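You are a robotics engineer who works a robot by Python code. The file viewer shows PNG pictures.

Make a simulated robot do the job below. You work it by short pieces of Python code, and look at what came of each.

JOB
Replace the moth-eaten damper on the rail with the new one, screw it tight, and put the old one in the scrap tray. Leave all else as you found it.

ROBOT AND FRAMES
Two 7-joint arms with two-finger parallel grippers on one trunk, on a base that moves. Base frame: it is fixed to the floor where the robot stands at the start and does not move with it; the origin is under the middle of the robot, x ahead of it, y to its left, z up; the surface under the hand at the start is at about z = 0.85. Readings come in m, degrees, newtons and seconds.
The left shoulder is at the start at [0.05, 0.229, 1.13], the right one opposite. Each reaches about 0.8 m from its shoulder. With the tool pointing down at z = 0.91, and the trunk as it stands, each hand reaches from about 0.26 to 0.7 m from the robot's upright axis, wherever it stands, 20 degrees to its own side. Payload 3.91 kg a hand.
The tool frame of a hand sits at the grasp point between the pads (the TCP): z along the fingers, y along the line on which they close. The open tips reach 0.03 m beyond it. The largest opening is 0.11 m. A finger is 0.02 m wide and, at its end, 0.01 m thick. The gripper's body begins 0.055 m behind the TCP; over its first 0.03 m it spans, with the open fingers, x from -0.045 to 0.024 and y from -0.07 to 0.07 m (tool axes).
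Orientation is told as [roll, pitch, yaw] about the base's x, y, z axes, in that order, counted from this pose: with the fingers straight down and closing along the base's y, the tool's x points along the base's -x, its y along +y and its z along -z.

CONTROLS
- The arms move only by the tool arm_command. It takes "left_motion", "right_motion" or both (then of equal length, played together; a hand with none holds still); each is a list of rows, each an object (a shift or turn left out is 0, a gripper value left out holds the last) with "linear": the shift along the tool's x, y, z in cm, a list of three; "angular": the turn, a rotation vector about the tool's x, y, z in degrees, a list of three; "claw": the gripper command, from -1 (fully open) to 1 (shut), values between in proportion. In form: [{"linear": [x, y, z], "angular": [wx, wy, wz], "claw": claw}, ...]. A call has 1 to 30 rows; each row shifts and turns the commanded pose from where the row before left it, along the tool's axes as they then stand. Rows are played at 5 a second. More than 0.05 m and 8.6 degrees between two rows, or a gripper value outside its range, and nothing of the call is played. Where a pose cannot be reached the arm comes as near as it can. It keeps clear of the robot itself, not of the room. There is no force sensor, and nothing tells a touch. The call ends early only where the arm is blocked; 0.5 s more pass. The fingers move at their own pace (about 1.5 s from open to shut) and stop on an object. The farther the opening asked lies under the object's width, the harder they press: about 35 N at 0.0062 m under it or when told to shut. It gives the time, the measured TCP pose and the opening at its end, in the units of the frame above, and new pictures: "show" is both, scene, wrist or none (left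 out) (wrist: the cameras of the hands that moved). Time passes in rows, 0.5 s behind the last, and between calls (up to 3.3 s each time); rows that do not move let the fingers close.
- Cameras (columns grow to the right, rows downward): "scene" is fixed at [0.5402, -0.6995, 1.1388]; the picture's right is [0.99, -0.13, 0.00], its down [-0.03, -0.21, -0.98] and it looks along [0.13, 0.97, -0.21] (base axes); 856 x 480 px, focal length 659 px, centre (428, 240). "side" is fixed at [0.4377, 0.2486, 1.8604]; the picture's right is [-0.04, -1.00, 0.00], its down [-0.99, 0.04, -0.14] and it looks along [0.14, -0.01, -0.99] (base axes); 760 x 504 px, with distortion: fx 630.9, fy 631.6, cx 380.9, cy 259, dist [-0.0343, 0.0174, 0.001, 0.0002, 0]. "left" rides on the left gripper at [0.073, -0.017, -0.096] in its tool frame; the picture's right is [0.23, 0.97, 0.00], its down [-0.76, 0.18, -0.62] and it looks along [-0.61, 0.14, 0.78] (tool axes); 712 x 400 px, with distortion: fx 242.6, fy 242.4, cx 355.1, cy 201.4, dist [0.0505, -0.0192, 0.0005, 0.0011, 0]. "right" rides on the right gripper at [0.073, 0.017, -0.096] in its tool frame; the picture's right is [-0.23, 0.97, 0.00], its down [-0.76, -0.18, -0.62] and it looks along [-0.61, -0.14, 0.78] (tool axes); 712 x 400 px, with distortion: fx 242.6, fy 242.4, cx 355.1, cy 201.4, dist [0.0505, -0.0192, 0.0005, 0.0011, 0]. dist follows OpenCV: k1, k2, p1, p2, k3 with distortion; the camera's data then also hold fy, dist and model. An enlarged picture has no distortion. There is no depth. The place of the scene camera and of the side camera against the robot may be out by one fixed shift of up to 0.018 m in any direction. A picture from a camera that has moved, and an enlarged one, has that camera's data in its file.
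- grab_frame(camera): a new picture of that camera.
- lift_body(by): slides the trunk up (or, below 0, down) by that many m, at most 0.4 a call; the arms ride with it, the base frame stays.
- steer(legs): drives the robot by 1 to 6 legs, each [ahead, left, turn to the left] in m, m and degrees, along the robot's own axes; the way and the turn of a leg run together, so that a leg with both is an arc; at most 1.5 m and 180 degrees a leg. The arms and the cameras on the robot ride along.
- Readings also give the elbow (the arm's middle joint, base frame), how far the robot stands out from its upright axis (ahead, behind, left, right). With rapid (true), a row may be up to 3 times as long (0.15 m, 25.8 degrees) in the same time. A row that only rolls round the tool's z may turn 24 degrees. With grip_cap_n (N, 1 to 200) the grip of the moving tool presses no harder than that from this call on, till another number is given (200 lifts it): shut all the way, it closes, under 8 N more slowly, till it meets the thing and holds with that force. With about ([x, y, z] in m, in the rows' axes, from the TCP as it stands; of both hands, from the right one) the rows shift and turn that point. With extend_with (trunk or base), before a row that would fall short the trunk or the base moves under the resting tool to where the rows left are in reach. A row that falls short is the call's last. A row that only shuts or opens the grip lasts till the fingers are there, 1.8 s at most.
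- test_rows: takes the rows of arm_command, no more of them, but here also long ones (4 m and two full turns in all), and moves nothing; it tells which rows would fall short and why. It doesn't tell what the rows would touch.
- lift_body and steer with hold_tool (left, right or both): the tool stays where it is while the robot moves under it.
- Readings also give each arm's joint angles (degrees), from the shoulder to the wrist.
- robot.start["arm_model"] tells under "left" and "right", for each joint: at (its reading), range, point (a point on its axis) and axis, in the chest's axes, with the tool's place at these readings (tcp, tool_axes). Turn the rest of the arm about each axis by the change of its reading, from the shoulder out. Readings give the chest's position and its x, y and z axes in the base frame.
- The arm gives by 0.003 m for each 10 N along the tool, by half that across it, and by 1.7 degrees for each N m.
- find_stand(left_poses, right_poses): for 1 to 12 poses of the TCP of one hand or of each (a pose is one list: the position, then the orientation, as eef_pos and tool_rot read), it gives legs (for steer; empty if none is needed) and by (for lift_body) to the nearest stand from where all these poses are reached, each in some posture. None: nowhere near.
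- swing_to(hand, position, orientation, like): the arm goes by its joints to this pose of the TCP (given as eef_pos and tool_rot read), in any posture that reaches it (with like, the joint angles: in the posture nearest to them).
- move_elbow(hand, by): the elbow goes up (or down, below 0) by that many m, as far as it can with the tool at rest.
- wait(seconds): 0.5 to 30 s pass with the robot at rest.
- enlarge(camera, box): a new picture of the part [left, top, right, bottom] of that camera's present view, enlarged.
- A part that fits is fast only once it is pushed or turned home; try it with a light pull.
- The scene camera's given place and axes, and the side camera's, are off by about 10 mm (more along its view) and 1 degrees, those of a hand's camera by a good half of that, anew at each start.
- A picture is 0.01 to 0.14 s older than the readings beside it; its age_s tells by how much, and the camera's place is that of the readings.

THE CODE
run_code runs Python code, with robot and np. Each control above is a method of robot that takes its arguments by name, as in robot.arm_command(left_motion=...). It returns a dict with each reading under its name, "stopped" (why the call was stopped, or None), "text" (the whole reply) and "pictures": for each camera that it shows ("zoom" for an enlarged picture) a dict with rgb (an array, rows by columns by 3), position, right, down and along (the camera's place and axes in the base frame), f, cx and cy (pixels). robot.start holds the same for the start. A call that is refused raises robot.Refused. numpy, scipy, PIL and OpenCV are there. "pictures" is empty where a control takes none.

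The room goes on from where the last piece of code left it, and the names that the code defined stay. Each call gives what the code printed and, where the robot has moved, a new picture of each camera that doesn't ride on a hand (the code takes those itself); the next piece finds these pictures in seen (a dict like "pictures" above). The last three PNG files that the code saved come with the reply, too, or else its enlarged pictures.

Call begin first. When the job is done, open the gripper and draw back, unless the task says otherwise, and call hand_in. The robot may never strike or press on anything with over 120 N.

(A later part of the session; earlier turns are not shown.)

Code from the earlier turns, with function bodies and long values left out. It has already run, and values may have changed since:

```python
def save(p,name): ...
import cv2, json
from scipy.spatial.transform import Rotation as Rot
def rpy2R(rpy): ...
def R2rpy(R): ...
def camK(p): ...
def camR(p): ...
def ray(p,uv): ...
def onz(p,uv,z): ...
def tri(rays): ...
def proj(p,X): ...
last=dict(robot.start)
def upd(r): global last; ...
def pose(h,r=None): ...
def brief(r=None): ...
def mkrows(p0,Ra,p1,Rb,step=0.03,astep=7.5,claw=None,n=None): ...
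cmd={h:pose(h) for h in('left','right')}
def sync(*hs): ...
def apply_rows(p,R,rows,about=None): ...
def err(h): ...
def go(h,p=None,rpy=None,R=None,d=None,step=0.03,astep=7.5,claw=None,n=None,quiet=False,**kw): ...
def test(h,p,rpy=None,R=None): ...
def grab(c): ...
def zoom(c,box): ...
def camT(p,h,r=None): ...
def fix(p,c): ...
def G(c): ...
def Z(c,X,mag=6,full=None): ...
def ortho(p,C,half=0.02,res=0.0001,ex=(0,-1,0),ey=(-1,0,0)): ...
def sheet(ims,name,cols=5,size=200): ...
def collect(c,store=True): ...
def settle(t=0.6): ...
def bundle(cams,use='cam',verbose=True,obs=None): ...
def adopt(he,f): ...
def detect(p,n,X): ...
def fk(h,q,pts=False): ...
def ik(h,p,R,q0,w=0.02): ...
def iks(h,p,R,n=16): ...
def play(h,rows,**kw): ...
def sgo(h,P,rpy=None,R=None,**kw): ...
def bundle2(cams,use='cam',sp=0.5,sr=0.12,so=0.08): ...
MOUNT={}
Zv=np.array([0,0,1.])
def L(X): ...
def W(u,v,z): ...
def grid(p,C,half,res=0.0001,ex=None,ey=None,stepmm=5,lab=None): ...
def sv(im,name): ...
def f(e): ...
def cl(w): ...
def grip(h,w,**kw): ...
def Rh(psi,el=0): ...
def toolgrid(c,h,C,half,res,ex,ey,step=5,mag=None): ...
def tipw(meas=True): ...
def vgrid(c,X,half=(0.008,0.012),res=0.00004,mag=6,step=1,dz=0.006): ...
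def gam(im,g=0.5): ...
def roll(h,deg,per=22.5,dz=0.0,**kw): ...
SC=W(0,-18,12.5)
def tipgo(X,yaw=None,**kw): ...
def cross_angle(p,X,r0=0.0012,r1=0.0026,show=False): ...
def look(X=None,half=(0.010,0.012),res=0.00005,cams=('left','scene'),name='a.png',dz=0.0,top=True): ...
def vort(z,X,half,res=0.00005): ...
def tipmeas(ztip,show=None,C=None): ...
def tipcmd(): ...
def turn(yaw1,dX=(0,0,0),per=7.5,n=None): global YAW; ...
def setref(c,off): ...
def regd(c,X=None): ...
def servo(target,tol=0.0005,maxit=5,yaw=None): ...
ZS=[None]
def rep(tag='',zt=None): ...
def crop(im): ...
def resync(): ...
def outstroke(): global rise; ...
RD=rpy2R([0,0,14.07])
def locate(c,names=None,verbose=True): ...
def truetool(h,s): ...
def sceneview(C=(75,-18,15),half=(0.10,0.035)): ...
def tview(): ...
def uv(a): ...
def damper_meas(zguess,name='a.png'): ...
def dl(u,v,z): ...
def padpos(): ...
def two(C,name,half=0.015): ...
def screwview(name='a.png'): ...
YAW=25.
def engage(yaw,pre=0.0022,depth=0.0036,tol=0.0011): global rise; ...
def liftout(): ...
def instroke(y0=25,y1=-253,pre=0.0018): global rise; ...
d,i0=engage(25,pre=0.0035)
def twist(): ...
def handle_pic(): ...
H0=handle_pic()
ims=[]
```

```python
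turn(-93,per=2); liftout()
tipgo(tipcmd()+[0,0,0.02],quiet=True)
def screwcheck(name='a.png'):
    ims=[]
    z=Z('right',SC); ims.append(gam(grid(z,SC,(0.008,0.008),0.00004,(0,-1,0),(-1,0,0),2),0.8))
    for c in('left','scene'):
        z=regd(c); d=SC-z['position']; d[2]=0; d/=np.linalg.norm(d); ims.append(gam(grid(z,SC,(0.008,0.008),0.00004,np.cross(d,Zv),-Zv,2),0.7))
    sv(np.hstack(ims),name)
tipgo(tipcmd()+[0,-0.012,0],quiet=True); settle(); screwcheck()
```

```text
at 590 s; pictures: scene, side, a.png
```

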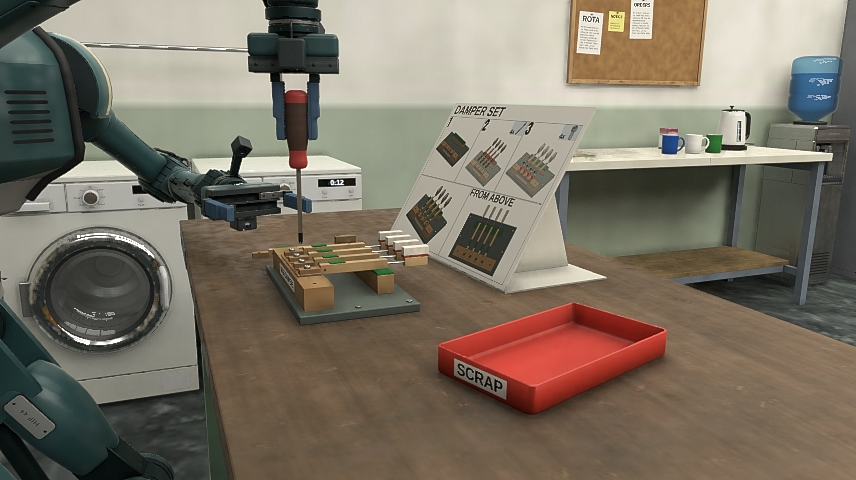

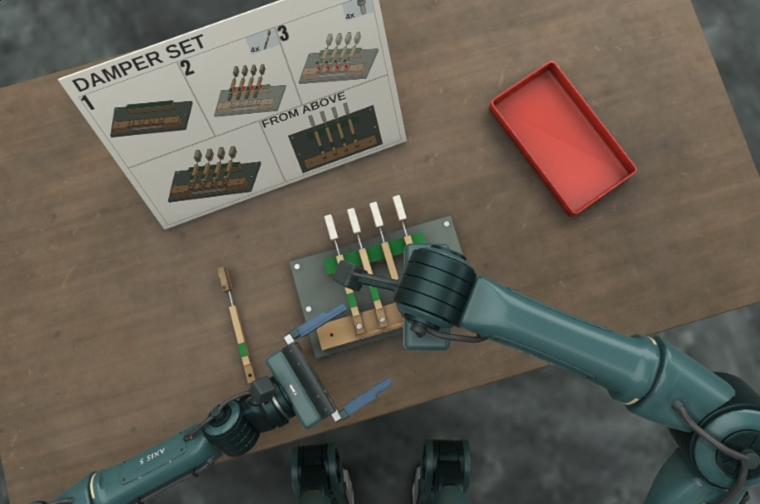

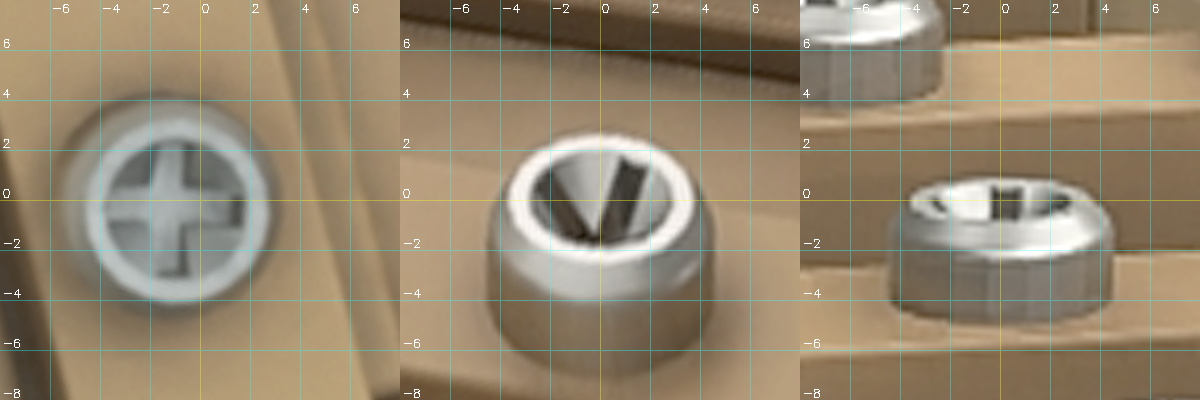

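```python
rise=0.0
tipgo(tipcmd()+[0,0.012,0],quiet=True); tipgo(tipcmd()+[0,0,SC[2]+0.008-tipcmd()[2]],step=0.008,quiet=True)
d,i0=engage(-91,pre=0.0035); print(d); assert abs(d)<0.0007
print('twist0',twist()); ims=[i0[420:800]]
for y in(-96,-100,-104,-108,-112,-116):
    turn(y,per=2); settle(); T,i1=rep('tight'); tw=twist(); print('  twist',np.round(tw,2),last['right_joint angles'][6],last['right_opening']); ims.append(i1[420:800])
    if min(tw)>0.65 or last['right_opening']>0.0292: break
ims=[i[:,400:] for i in ims]
while len(ims)<8: ims.append(ims[0]*0)
sv(cv2.resize(np.vstack([np.hstack(ims[:4]),np.hstack(ims[4:8])]),None,fx=0.75,fy=0.75,interpolation=cv2.INTER_AREA),'a.png')
sv(gam(np.hstack([H0[:,100:620],handle_pic()[:,100:620]]),0.6),'b.png')
```

```text
servo yaw -91 (0.2) cmd [-0.6 -3.8  3.5] read [0.6 1.1 4.8] seen [-0.1  3.4  2. ] e 1.23 q [114.  20. -97.  89. -68.  92. -22.] 0.0289
servo yaw -91 (0.3) cmd [-0.7 -6.5  4.4] read [ 1.9 -2.1  4.6] seen [ 1.6 -1.8  3.8] e 0.15 q [114.  21. -97.  89. -68.  92. -22.] 0.0289
servo yaw -91 (0.3) cmd [-2.3 -4.6  3.7] read [-0.1 -0.1  3.7] seen [-0.4  0.2  3. ] e 0.15 q [114.  20. -97.  89. -68.  92. -22.] 0.0289
engaged yaw -91 (0.2) cmd [-2.3 -4.6 -6.4] read [-0.7  0.5 -3. ] seen [-0.6  0.3 -3.6] e 0.51 q [113.  21. -97.  90. -68.  92. -21.] 0.0289
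-4.758837210916411e-05
twist0 (np.float64(0.3347427675758723), np.float64(0.1999126319982523))
tight yaw -96 (0.4) cmd [-2.3 -4.6 -6.4] read [-0.7  0.2 -3. ] seen [-0.2  0.4 -3.5] e 0.18 q [114.  20. -97.  90. -68.  91. -16.] 0.0289
  twist [0.33 0.4 ] -16.5 0.0289
tight yaw -100 (0.4) cmd [-2.3 -4.6 -6.4] read [-0.2  0.2 -3. ] seen [-0.2  0.5 -3.5] e 0.13 q [114.  20. -98.  90. -68.  91. -13.] 0.0289
  twist [0.35 0.4 ] -12.6 0.0289
tight yaw -104 (0.4) cmd [-2.3 -4.6 -6.4] read [-0.1  0.1 -3.2] seen [-0.2  0.4 -3.5] e 0.20 q [114.  21. -98.  90. -68.  91.  -9.] 0.0289
  twist [0.44 0.4 ] -8.8 0.0289
tight yaw -108 (0.6) cmd [-2.3 -4.6 -6.4] read [-0.3 -0.6 -3.9] seen [-0.2  0.6 -3.5] e 0.14 q [114.  21. -98.  90. -67.  90.  -5.] 0.0289
  twist [0.48 0.6 ] -4.7 0.0289
tight yaw -112 (0.5) cmd [-2.3 -4.6 -6.4] read [-0.1 -0.9 -3.9] seen [-1.1  3.6 -4.6] e 0.90 q [ 116.   20. -100.   90.  -66.   90.   -1.] 0.0289
  twist [0.47 0.5 ] -1.2 0.0289
tight yaw -116 (0.4) cmd [-2.3 -4.6 -6.4] read [ 0.2 -0.8 -3.9] seen [-0.1  0.4 -3.5] e 0.08 q [ 116.   20. -100.   90.  -66.   89.    3.] 0.0289
  twist [0.46 0.4 ] 2.6 0.0289
at 606 s; pictures: scene, side, a.png, b.png
```

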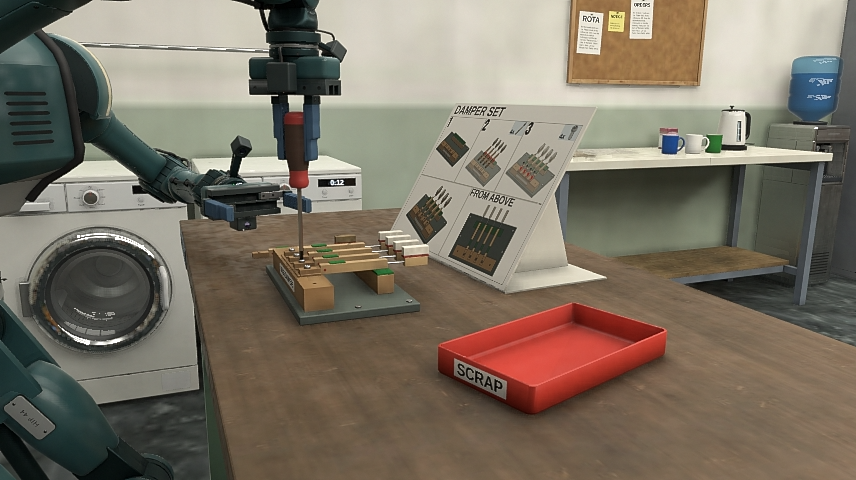

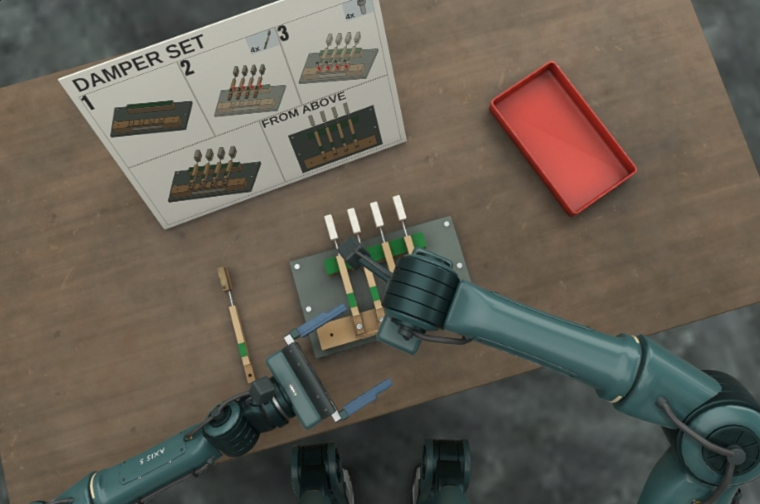

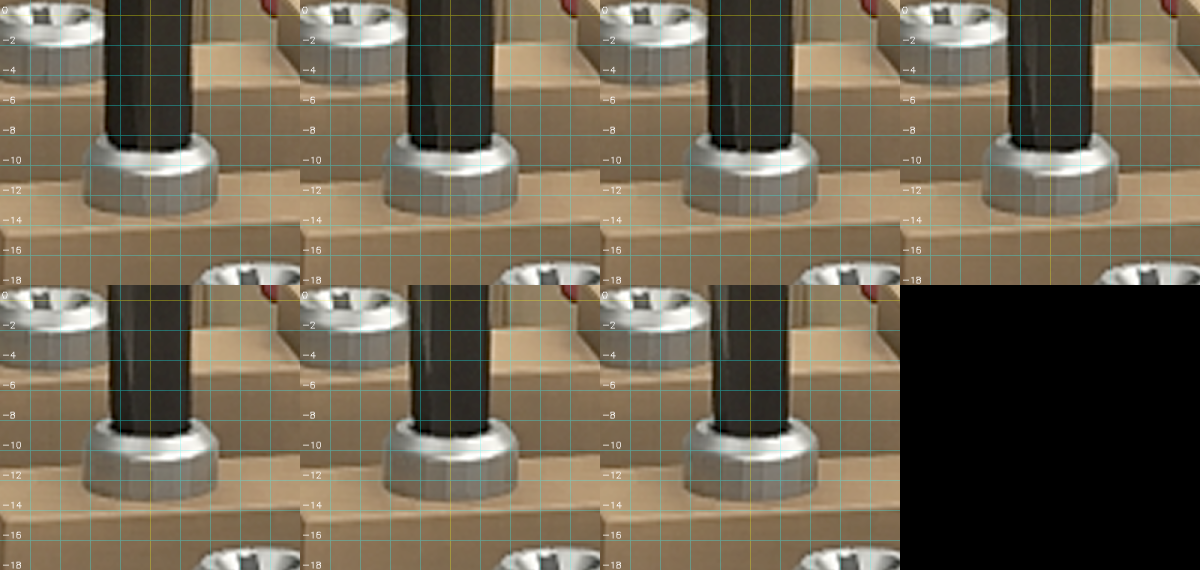

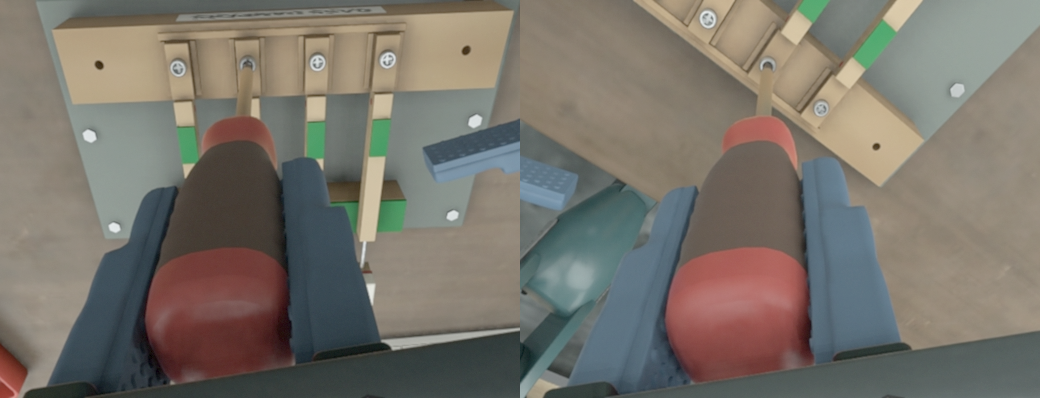

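```python
turn(-113,per=2); liftout()
tipgo(tipcmd()+[0,0,0.02],quiet=True)
tipgo(tipcmd()+[-0.004,-0.012,0],quiet=True); settle(); screwcheck()
```

```text
at 610 s; pictures: scene, side, a.png
```

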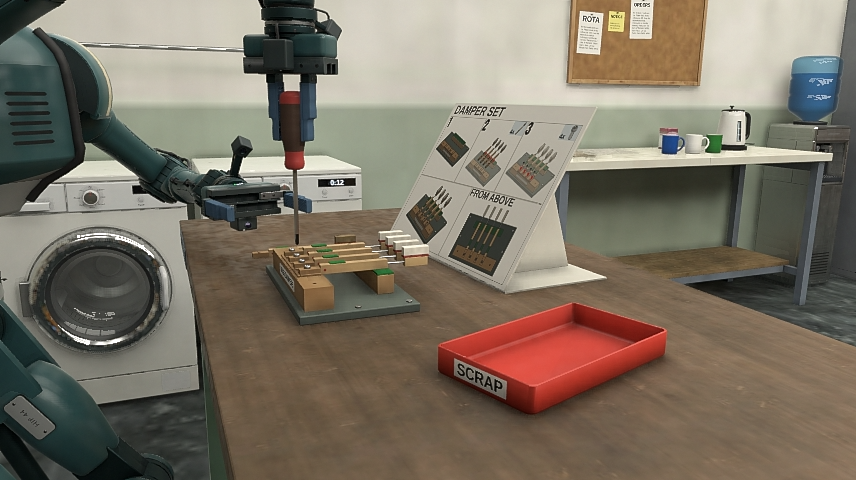

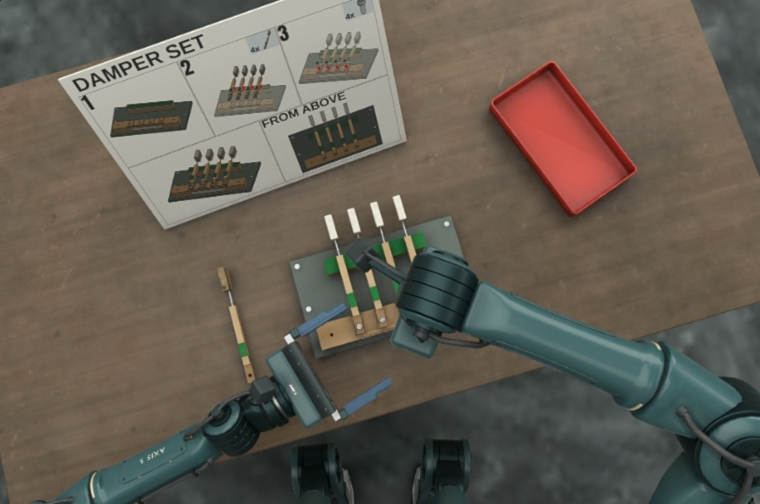

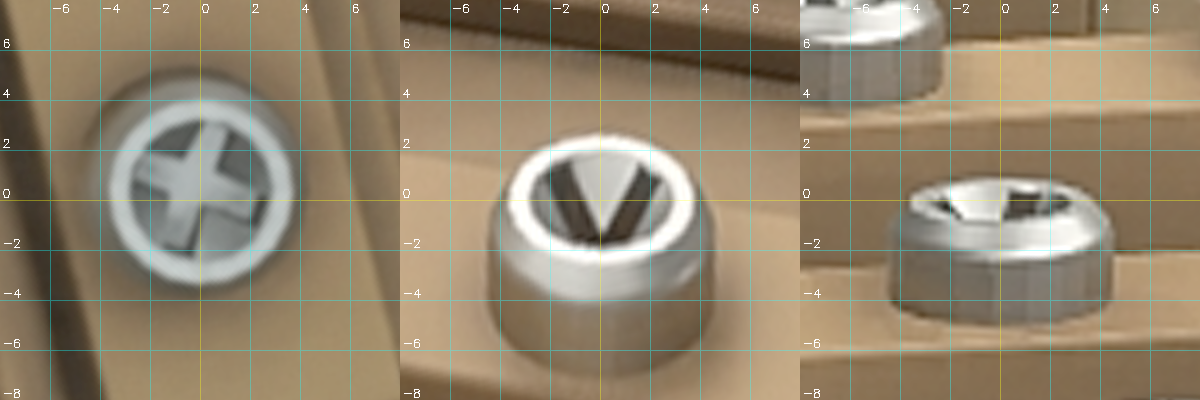

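```python
SBOX=None
def headimg():
    u=proj(G('scene'),SC)[0]; z=fix(zoom('scene',[u[0]-40,u[1]-22.43,u[0]+40,u[1]+22.43]),'scene')
    return vort(z,SC,(0.012,0.012),0.00004)[0].astype('f').mean(2)
def shift(a,b,box,mask=None):
    y0,y1,x0,x1=box; best=[]
    ks=np.arange(-30,31)
    ga=np.gradient(cv2.GaussianBlur(a,(0,0),2),axis=0); gb=np.gradient(cv2.GaussianBlur(b,(0,0),2),axis=0)
    m=np.ones(x1-x0,bool) if mask is None else mask
    c=np.array([np.corrcoef(ga[y0:y1,x0:x1][:,m].ravel(),gb[y0+k:y1+k,x0:x1][:,m].ravel())[0,1] for k in ks]); i=np.clip(c.argmax(),1,len(ks)-2)
    return -(ks[i]+0.5*(c[i-1]-c[i+1])/(c[i-1]-2*c[i]+c[i+1]))*0.04,c.max()
tipgo(tipcmd()+[0.004,0.012,0],quiet=True); tipgo(tipcmd()+[0,0,SC[2]+0.008-tipcmd()[2]],step=0.008,quiet=True)
ZS[0]=None
turn(-70,per=8); settle(); T,im=servo(SC+[-0.0002,0.0004,0.004],tol=0.0008)
turn(-108,per=8); settle()
turn(YAW,[0,0,SC[2]-0.0036-0.0025-T[2]],n=8); settle(); ZS[0]=SC[2]-0.0036
A0=headimg(); print(twist())
sv(A0.astype('uint8'),'a.png'); T,im=rep(); sv(im,'b.png')
```

```text
servo yaw -70 (0.0) cmd [-2.3 -4.6  8. ] read [-0.8 -1.9  8.7] seen [-0.  -0.2  7.9] e 0.09 q [113.  20. -94.  88. -69.  94. -42.] 0.0289
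servo yaw -70 (-0.0) cmd [-2.4 -4.   4.5] read [-1.   0.8  5.9] seen [-0.4  0.4  4.2] e 0.11 q [112.  20. -94.  89. -69.  94. -42.] 0.0289
(np.float64(0.16159688811236775), np.float64(0.09973794676442137))
 yaw -108 (0.1) cmd [-2.4 -4.  -5.8] read [ 0.2  0.5 -3.5] seen [-0.2  0.6 -3.5] e 0.12 q [115.  20. -99.  90. -67.  90.  -5.] 0.0289
at 620 s; pictures: scene, side, a.png, b.png
```

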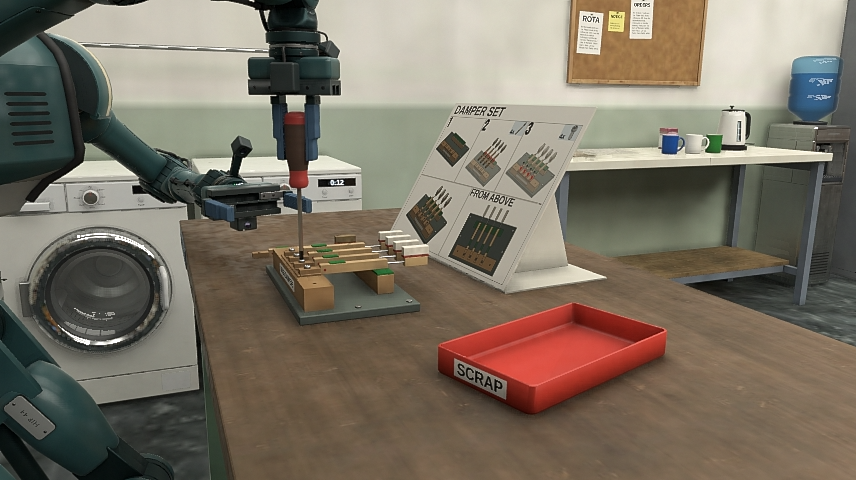

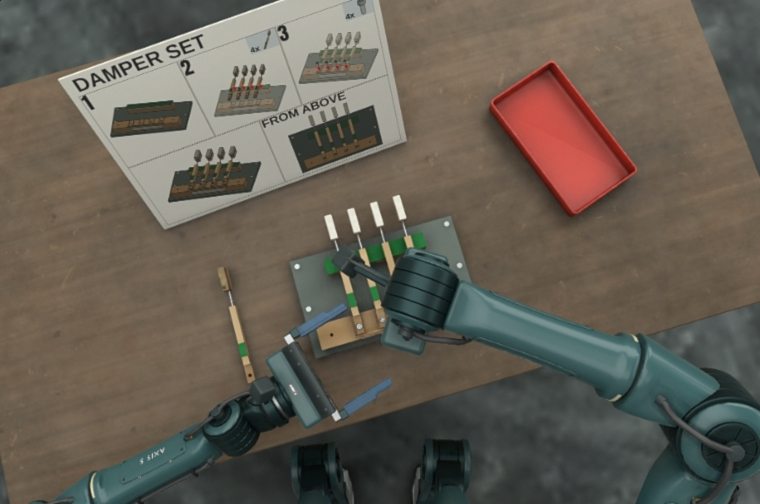

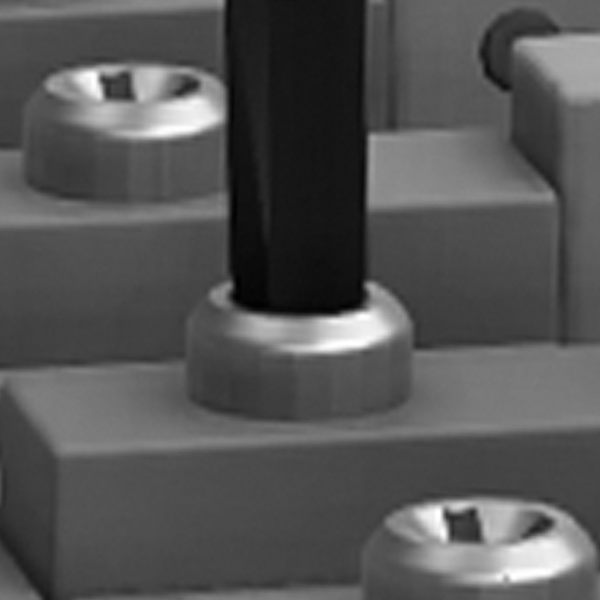

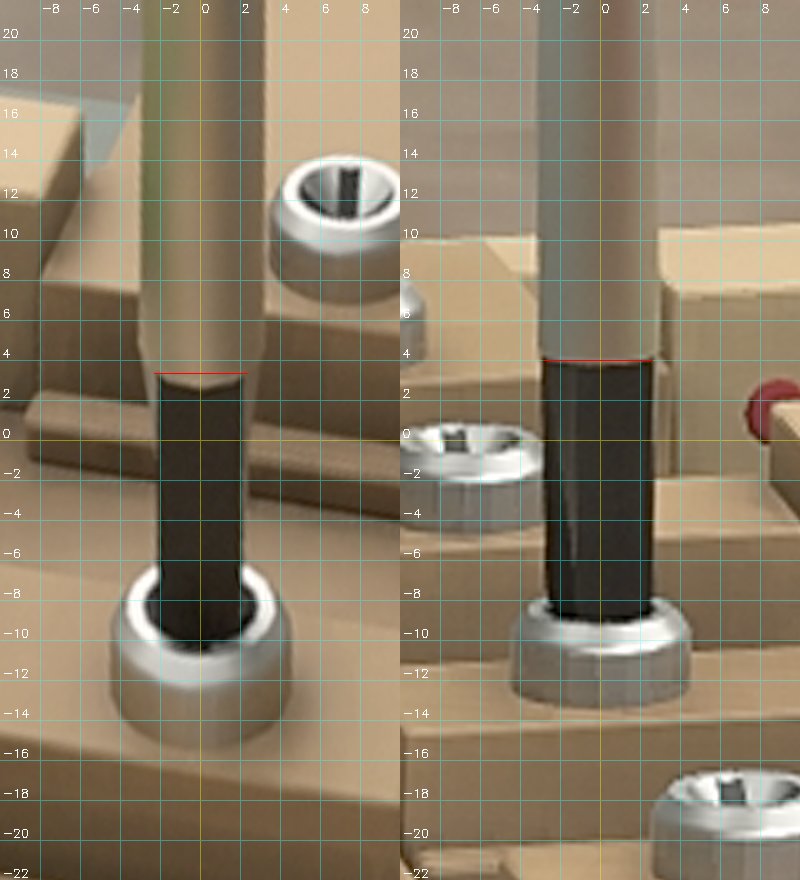

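```python
def hh():
    A=headimg(); m=np.ones(240,bool); m[45:195]=False
    return round(shift(A0,A,(268,335,180,420),m)[0],3), round(shift(A0,A,(325,365,200,400))[0],3), round(shift(A0,A,(480,560,380,590))[0],3)
for y in(-100,-88,-74,-60,-46,-32,-18):
    turn(y,per=3.5); settle(); print(y,'rise',hh(),'twist',np.round(twist(),2))
```

```text
-100 rise (np.float64(0.001), np.float64(-0.002), np.float64(0.003)) twist [0.03 0.1 ]
-88 rise (np.float64(0.014), np.float64(0.007), np.float64(0.003)) twist [0.05 0.2 ]
-74 rise (np.float64(0.024), np.float64(0.016), np.float64(0.001)) twist [0.01 0.  ]
-60 rise (np.float64(0.022), np.float64(0.027), np.float64(-0.001)) twist [0.28 0.3 ]
-46 rise (np.float64(0.086), np.float64(0.072), np.float64(-0.001)) twist [0.24 0.2 ]
-32 rise (np.float64(0.128), np.float64(0.119), np.float64(0.003)) twist [0.21 0.3 ]
-18 rise (np.float64(0.178), np.float64(0.183), np.float64(0.002)) twist [0.33 0.4 ]
at 632 s; pictures: scene, side, 1926_zoom.png, 1931_zoom.png, 1936_zoom.png
```

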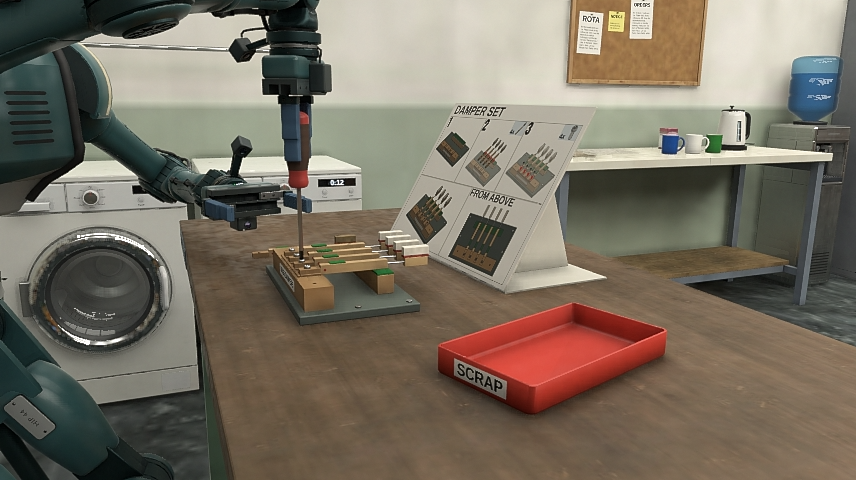

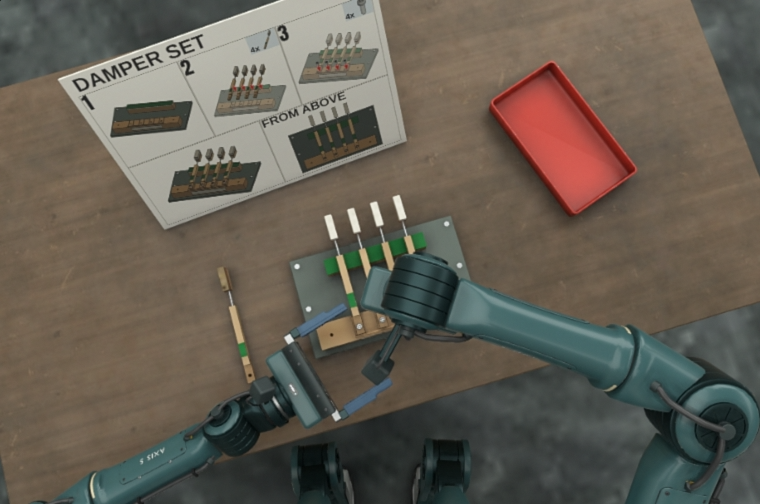

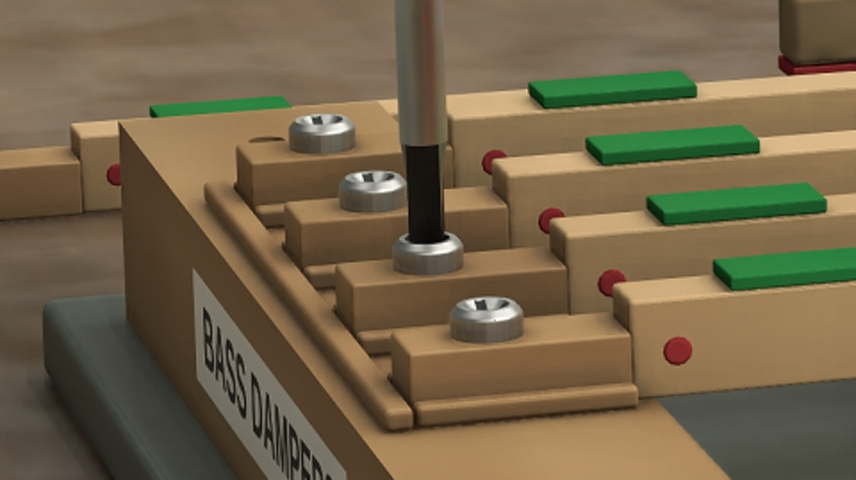

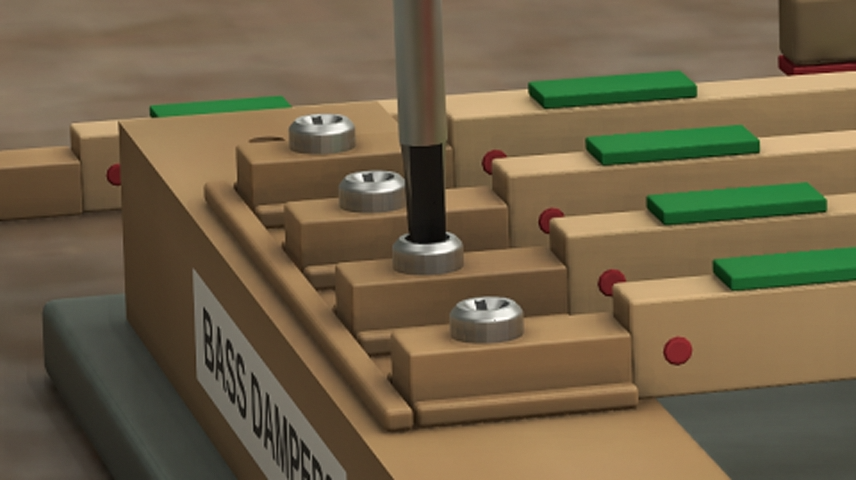

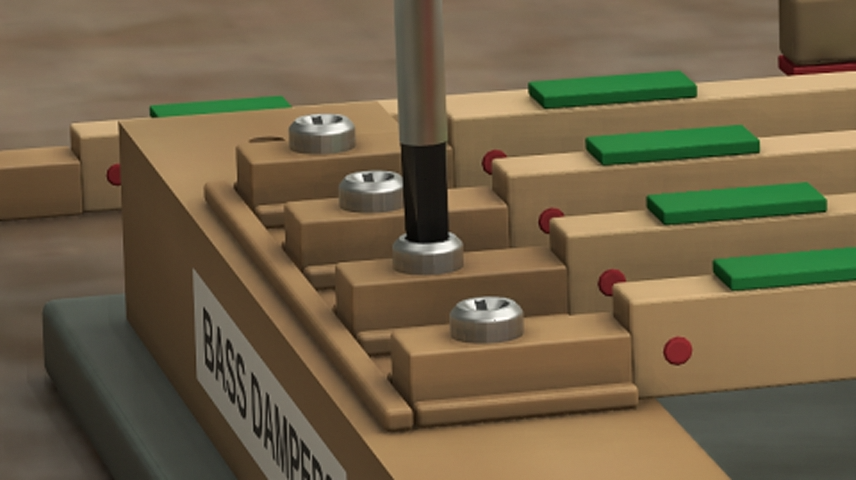

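```python
turn(YAW,[0,0,-0.001],n=2)
LOG=[]
for y in list(range(-32,-138,-7)):
    turn(y,per=3.5); settle(); h=hh(); tw=twist(); LOG.append((y,h[0],h[1],*tw)); print(y,'rise %.3f %.3f'%h[:2],'twist',np.round(tw,2),last['right_opening'])
    if min(tw)>0.75 or last['right_opening']>0.0292: break
sv(gam(np.hstack([H0[:,100:620],handle_pic()[:,100:620]]),0.6),'b.png')
```

```text
-32 rise 0.126 0.121 twist [0.46 0.3 ] 0.0289
-39 rise 0.113 0.108 twist [0.47 0.5 ] 0.0289
-46 rise 0.106 0.099 twist [0.36 0.5 ] 0.0289
-53 rise 0.087 0.073 twist [0.1 0.1] 0.0289
-60 rise 0.059 0.047 twist [0.36 0.3 ] 0.0289
-67 rise 0.032 0.031 twist [0.24 0.3 ] 0.0289
-74 rise 0.031 0.028 twist [0.38 0.3 ] 0.0289
-81 rise 0.031 0.022 twist [0.56 0.6 ] 0.0289
-88 rise 0.010 0.013 twist [0.15 0.3 ] 0.0289
-95 rise 0.019 0.012 twist [0.51 0.6 ] 0.0289
-102 rise 0.012 0.006 twist [0.65 0.6 ] 0.0289
-109 rise 0.004 0.003 twist [0.6 0.7] 0.0289
-116 rise 0.004 -0.001 twist [0.48 0.3 ] 0.0289
-123 rise -0.006 -0.007 twist [0.66 0.7 ] 0.0289
-130 rise -0.010 -0.009 twist [0.53 0.5 ] 0.0289
-137 rise -0.010 -0.010 twist [0.86 0.8 ] 0.0289
at 654 s; pictures: scene, side, b.png
```

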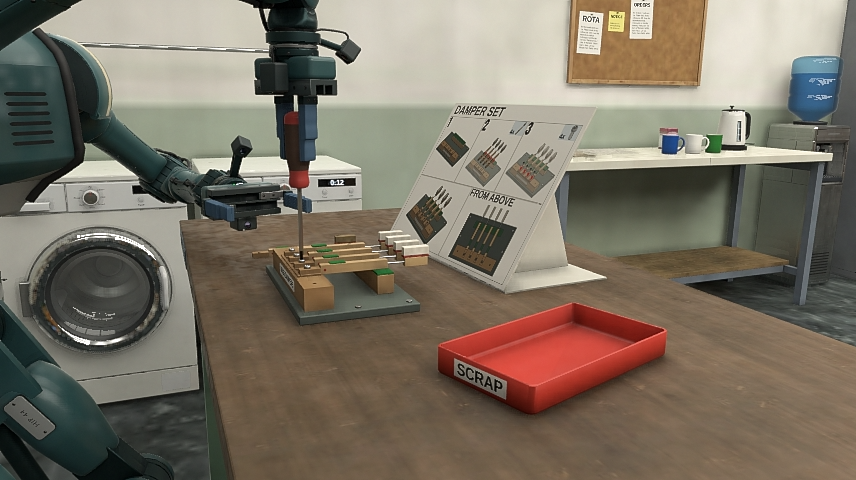

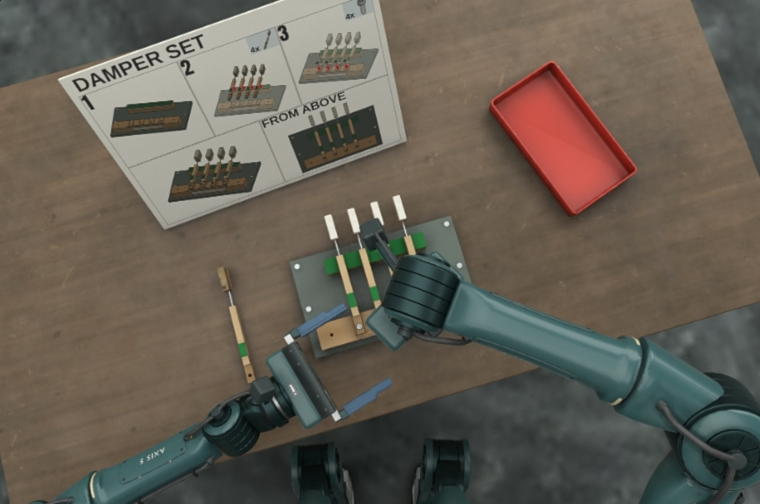

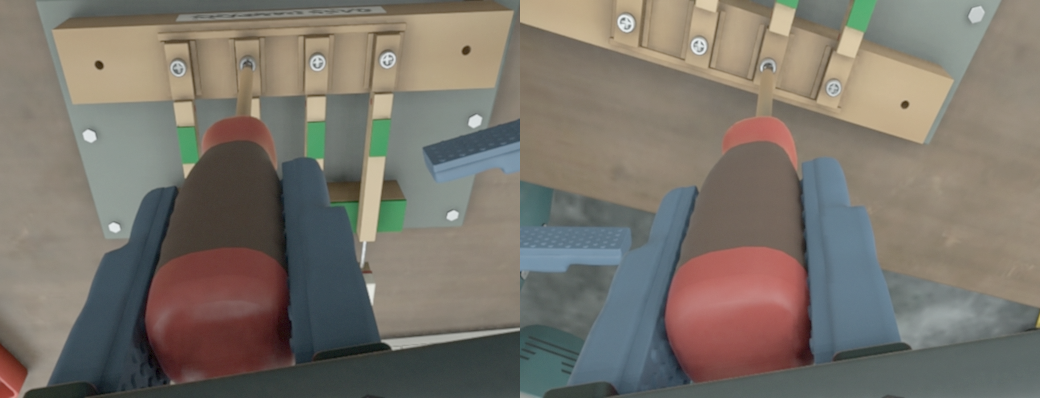

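```python
turn(-134,per=2); liftout()
tipgo(tipcmd()+[0,0,0.02],quiet=True)
tipgo(tipcmd()+[-0.008,-0.010,0],quiet=True); settle(); screwcheck()
tipgo(tipcmd()+[0,0,0.05],quiet=True); turn(13,per=8.4)
print(last['right_joint angles'],pose('right')[0])
save(Z('scene',W(70,-18,10),4.5),'b.png')
```

```text
[115.3, 20.4, -86.2, 84.2, -66.8, 104.1, -125.5] [0.4761 0.208  1.149 ]
at 664 s; pictures: scene, side, a.png, b.png
```

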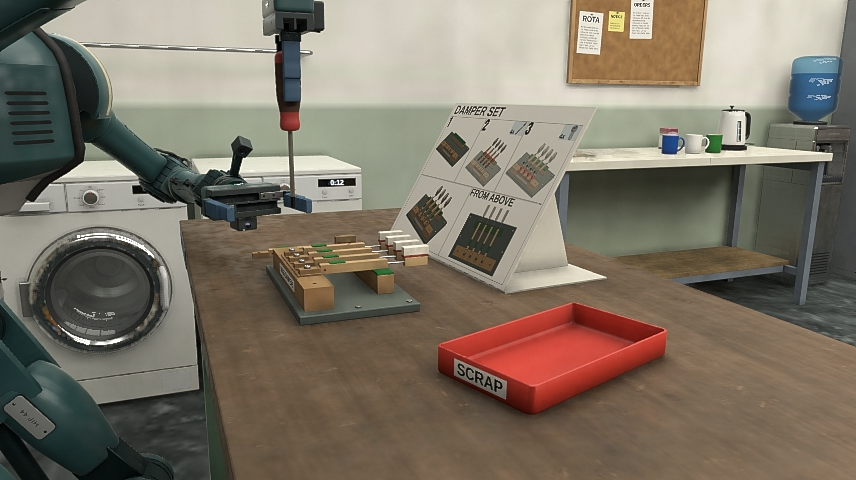

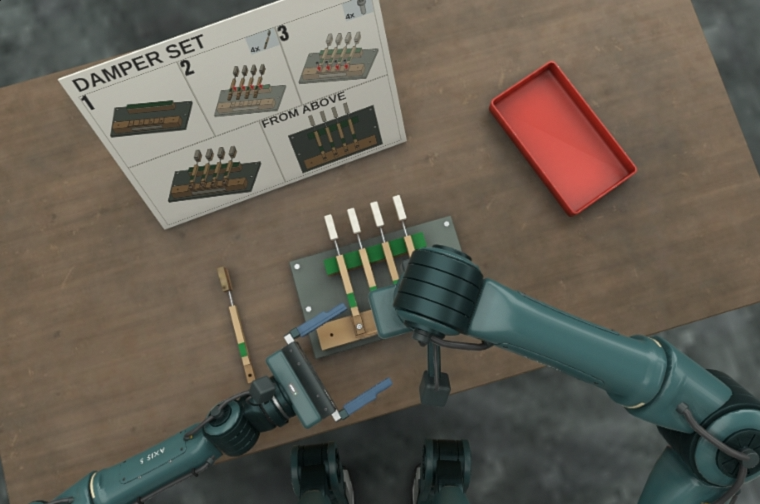

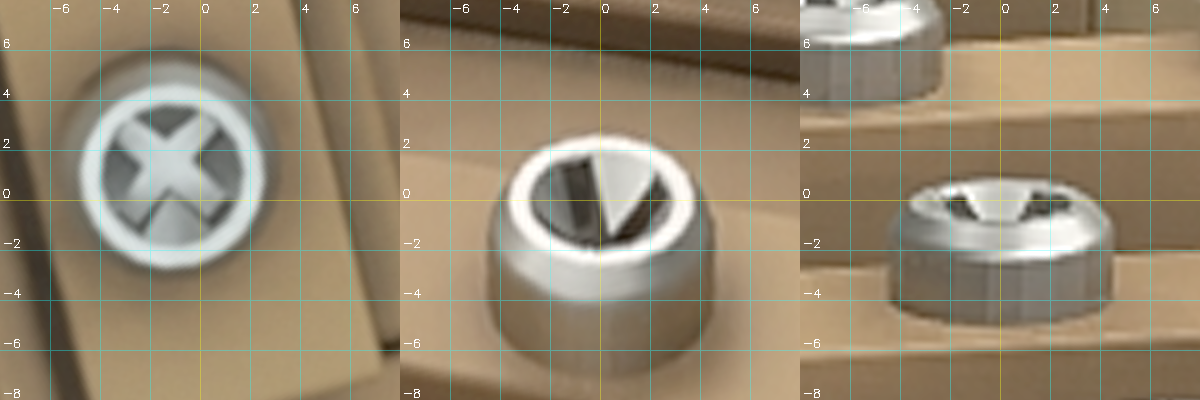

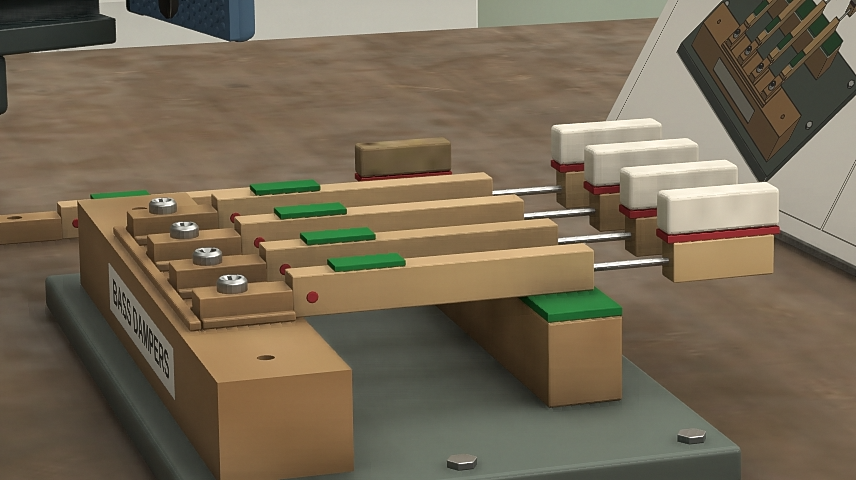

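```python
sgo('right',[0.39,0.0,1.17],[0,0,0]); YAW=0.
sgo('left',[0.42,0.33,1.0],R=Rh(-60))
sgo('left',[0.44,0.35,1.06],R=Rh(-90))
sgo('left',[0.47,0.42,1.08],[0,0,14.07])
grip('left',0.024)
sgo('left',W(66,-18,110),R=RD)
sgo('left',W(66,-18,56),R=RD,step=0.015); settle()
s=locate('left',['H1','B2','B4','G1','G2']); l=L(truetool('left',s)[0]); print(l)
go('left',d=dl(68-l[0],-17.9-l[1],34-l[2]),step=0.005); settle()
s=locate('left',['H1','B2','B4','G1','G2']); l=L(truetool('left',s)[0]); print(l,'pad',padpos())
```

```text
right at [0.3906, 0.0033, 1.1676] [0.3, -0.1, 0.6] err [ 0.6  3.3 -2.4] [ 0.3 -0.1  0.6] open 0.0289 q [129.2, 58.3, -93.4, 109.1, -59.5, 110.5, -124.8]
left at [0.4225, 0.3303, 1.0001] [-49.3, 89.8, 70.4] err [2.5 0.3 0.1] [ 0.2 -0.1 -0.3] open 0.1101 q [32.9, 60.8, -56.9, 133.1, 8.9, -4.5, -130.2]
left at [0.4427, 0.3516, 1.0592] [176.3, 89.8, -93.6] err [ 2.7  1.6 -0.8] [-0.2  0.   0.1] open 0.1101 q [83.3, 62.2, -95.2, 112.5, 3.9, 39.8, -104.4]
left at [0.4726, 0.4208, 1.0785] [0.0, -0.2, 13.9] err [ 2.6  0.8 -1.5] [ 0.  -0.2 -0.2] open 0.1101 q [125.4, 36.8, -110.7, 100.1, -62.6, 87.3, -108.6]
left opening 0.0232
left at [0.5507, 0.234, 1.0012] [0.0, -0.1, 13.9] err [ 3.3  0.6 -1.1] [ 0.  -0.1 -0.2] open 0.0232 q [108.5, 0.4, -109.2, 63.1, -64.9, 82.4, -108.2]
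left at [0.5503, 0.2327, 0.9466] [0.0, -0.2, 13.9] err [ 2.9 -0.7 -1.7] [ 0.  -0.2 -0.2] open 0.0232 q [104.3, 0.0, -112.7, 64.6, -66.9, 76.6, -107.1]
left shift uvz [ 0.72 -1.08 -0.29] [('H1', np.float64(0.04)), ('B2', np.float64(0.08)), ('B4', np.float64(0.04)), ('G1', np.float64(0.08)), ('G2', np.float64(0.06))]
[ 68.3002 -18.7763  53.9632]
left at [0.5494, 0.2344, 0.9268] [0.0, -0.2, 13.9] err [ 2.5  0.2 -1.5] [ 0.  -0.2 -0.2] open 0.0232 q [102.7, 0.2, -113.5, 65.3, -68.2, 74.7, -106.6]
left shift uvz [0.4  0.84 0.24] [('H1', np.float64(0.03)), ('B2', np.float64(0.14)), ('B4', np.float64(0.14)), ('G1', np.float64(0.03)), ('G2', np.float64(0.11))]
[ 67.4212 -17.17    34.829 ] pad [ 40.8797 -18.5441  14.7   ]
at 679 s; pictures: scene, side, 2073_zoom.png, 2074_zoom.png, 2076_zoom.png
```

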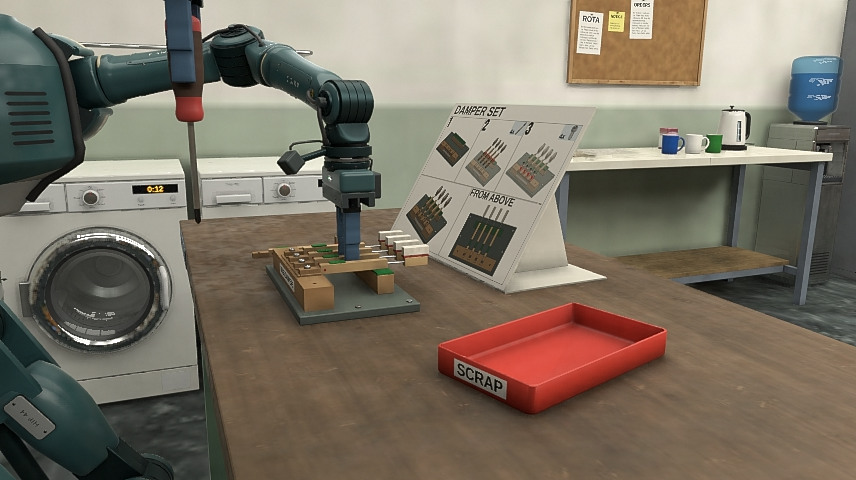

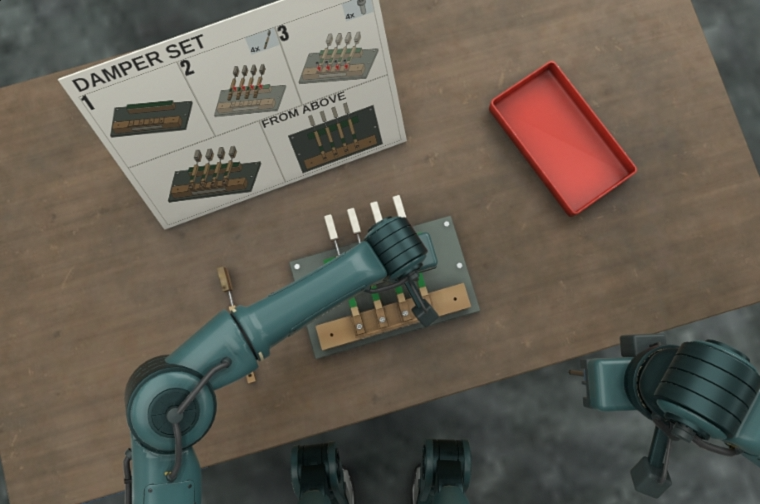

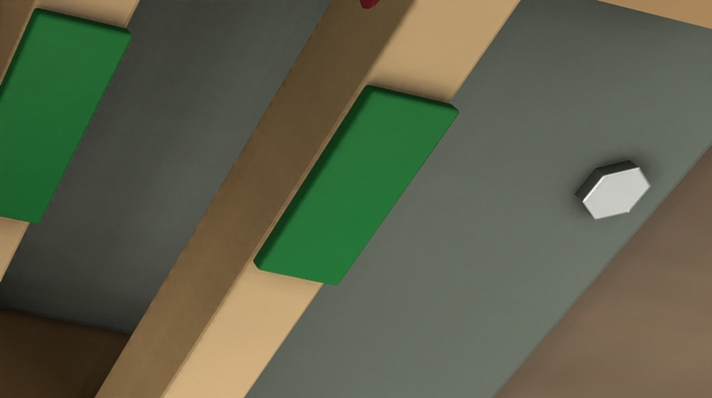

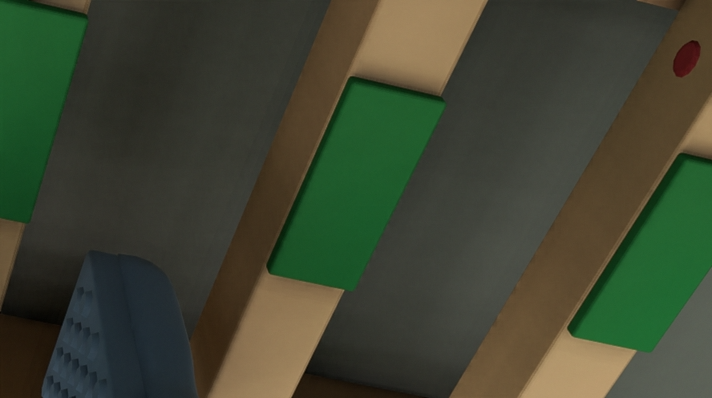

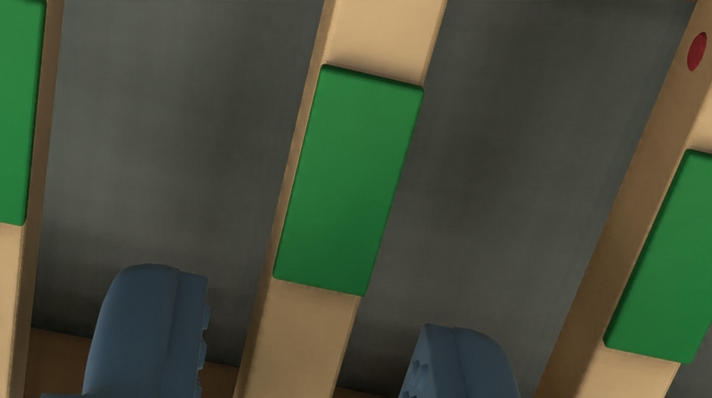

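```python
go('left',d=dl(0,-1.7,0),n=3,quiet=True); settle()
def st():
    s=locate('left',['H1','B2','B4','G1','G2'],verbose=False); print('tcp',L(truetool('left',s)[0]),'pad',padpos(),last['left_opening'])
def sv2():
    C=W(85,-23,12); return vort(Z('scene',C,6),C,(0.095,0.02),0.0002)[0]
st(); J0=sv2()
grip('left',0.0,grip_cap_n=8); settle(1); st()
go('left',d=dl(0,0,1.5),n=4,quiet=True); settle(); st(); J1=sv2()
go('left',d=dl(0,0,-1.5),n=4,quiet=True); settle(); st()
sv(np.vstack([J0,J1,np.clip(4*np.abs(J0.astype(int)-J1),0,255).astype('uint8')]),'a.png')
```

```text
tcp [ 67.6657 -19.3094  34.7694] pad [ 40.8857 -18.6498  14.7   ] 0.0232
left opening 0.0097
tcp [ 67.7441 -18.8184  34.8571] pad [ 40.6467 -18.6472  14.7   ] 0.0097
tcp [ 67.4477 -18.876   35.5518] pad [ 40.6166 -18.676   14.7   ] 0.0098
tcp [ 67.36   -19.0885  35.6953] pad [ 40.4887 -18.7798  14.7   ] 0.0097
at 686 s; pictures: scene, side, a.png
```

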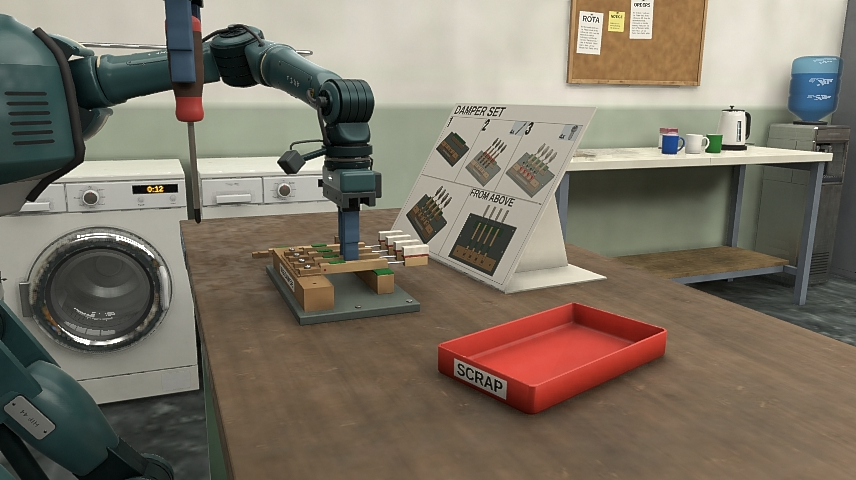

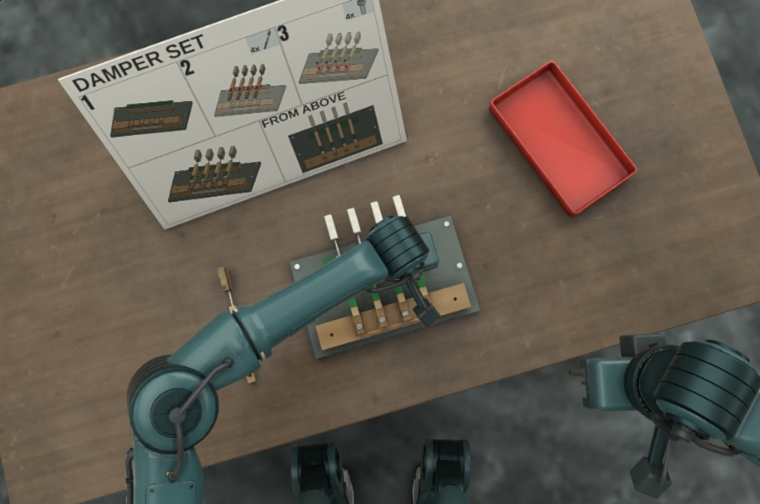

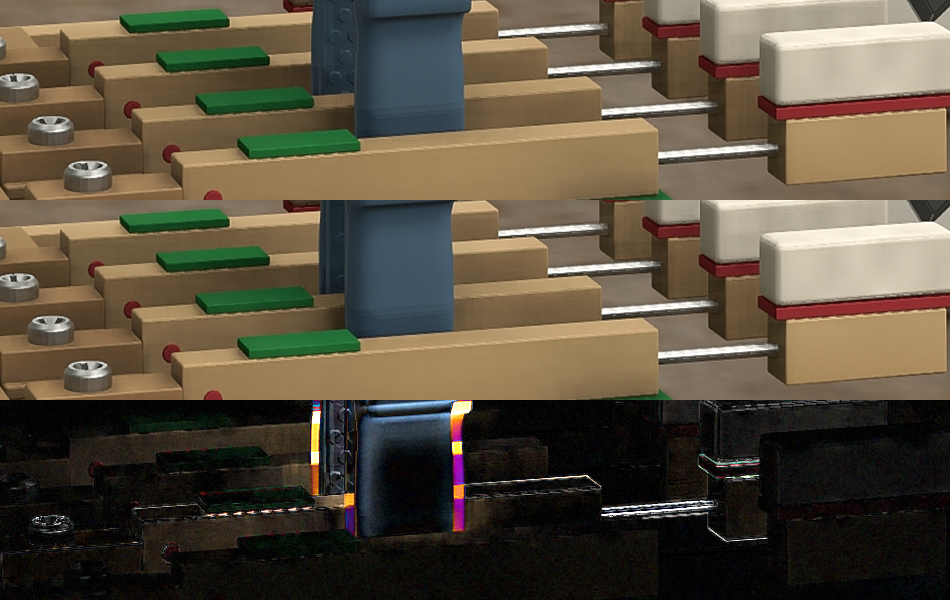

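```python
go('left',d=dl(0.3,1.0,-0.4),n=4,quiet=True); settle(1); st()
grip('left',0.023); settle(1); st()
J2=sv2(); sv(np.vstack([J0,J2,np.clip(4*np.abs(J0.astype(int)-J2),0,255).astype('uint8')]),'a.png')
A=headimg(); sv(A.astype('uint8'),'b.png')
```

```text
tcp [ 67.5976 -18.6138  35.5892] pad [ 40.7427 -18.6613  14.7   ] 0.0097
left opening 0.0225
tcp [ 68.4691 -18.9827  35.5695] pad [ 40.7385 -18.5037  14.7   ] 0.0225
at 690 s; pictures: scene, side, a.png, b.png
```

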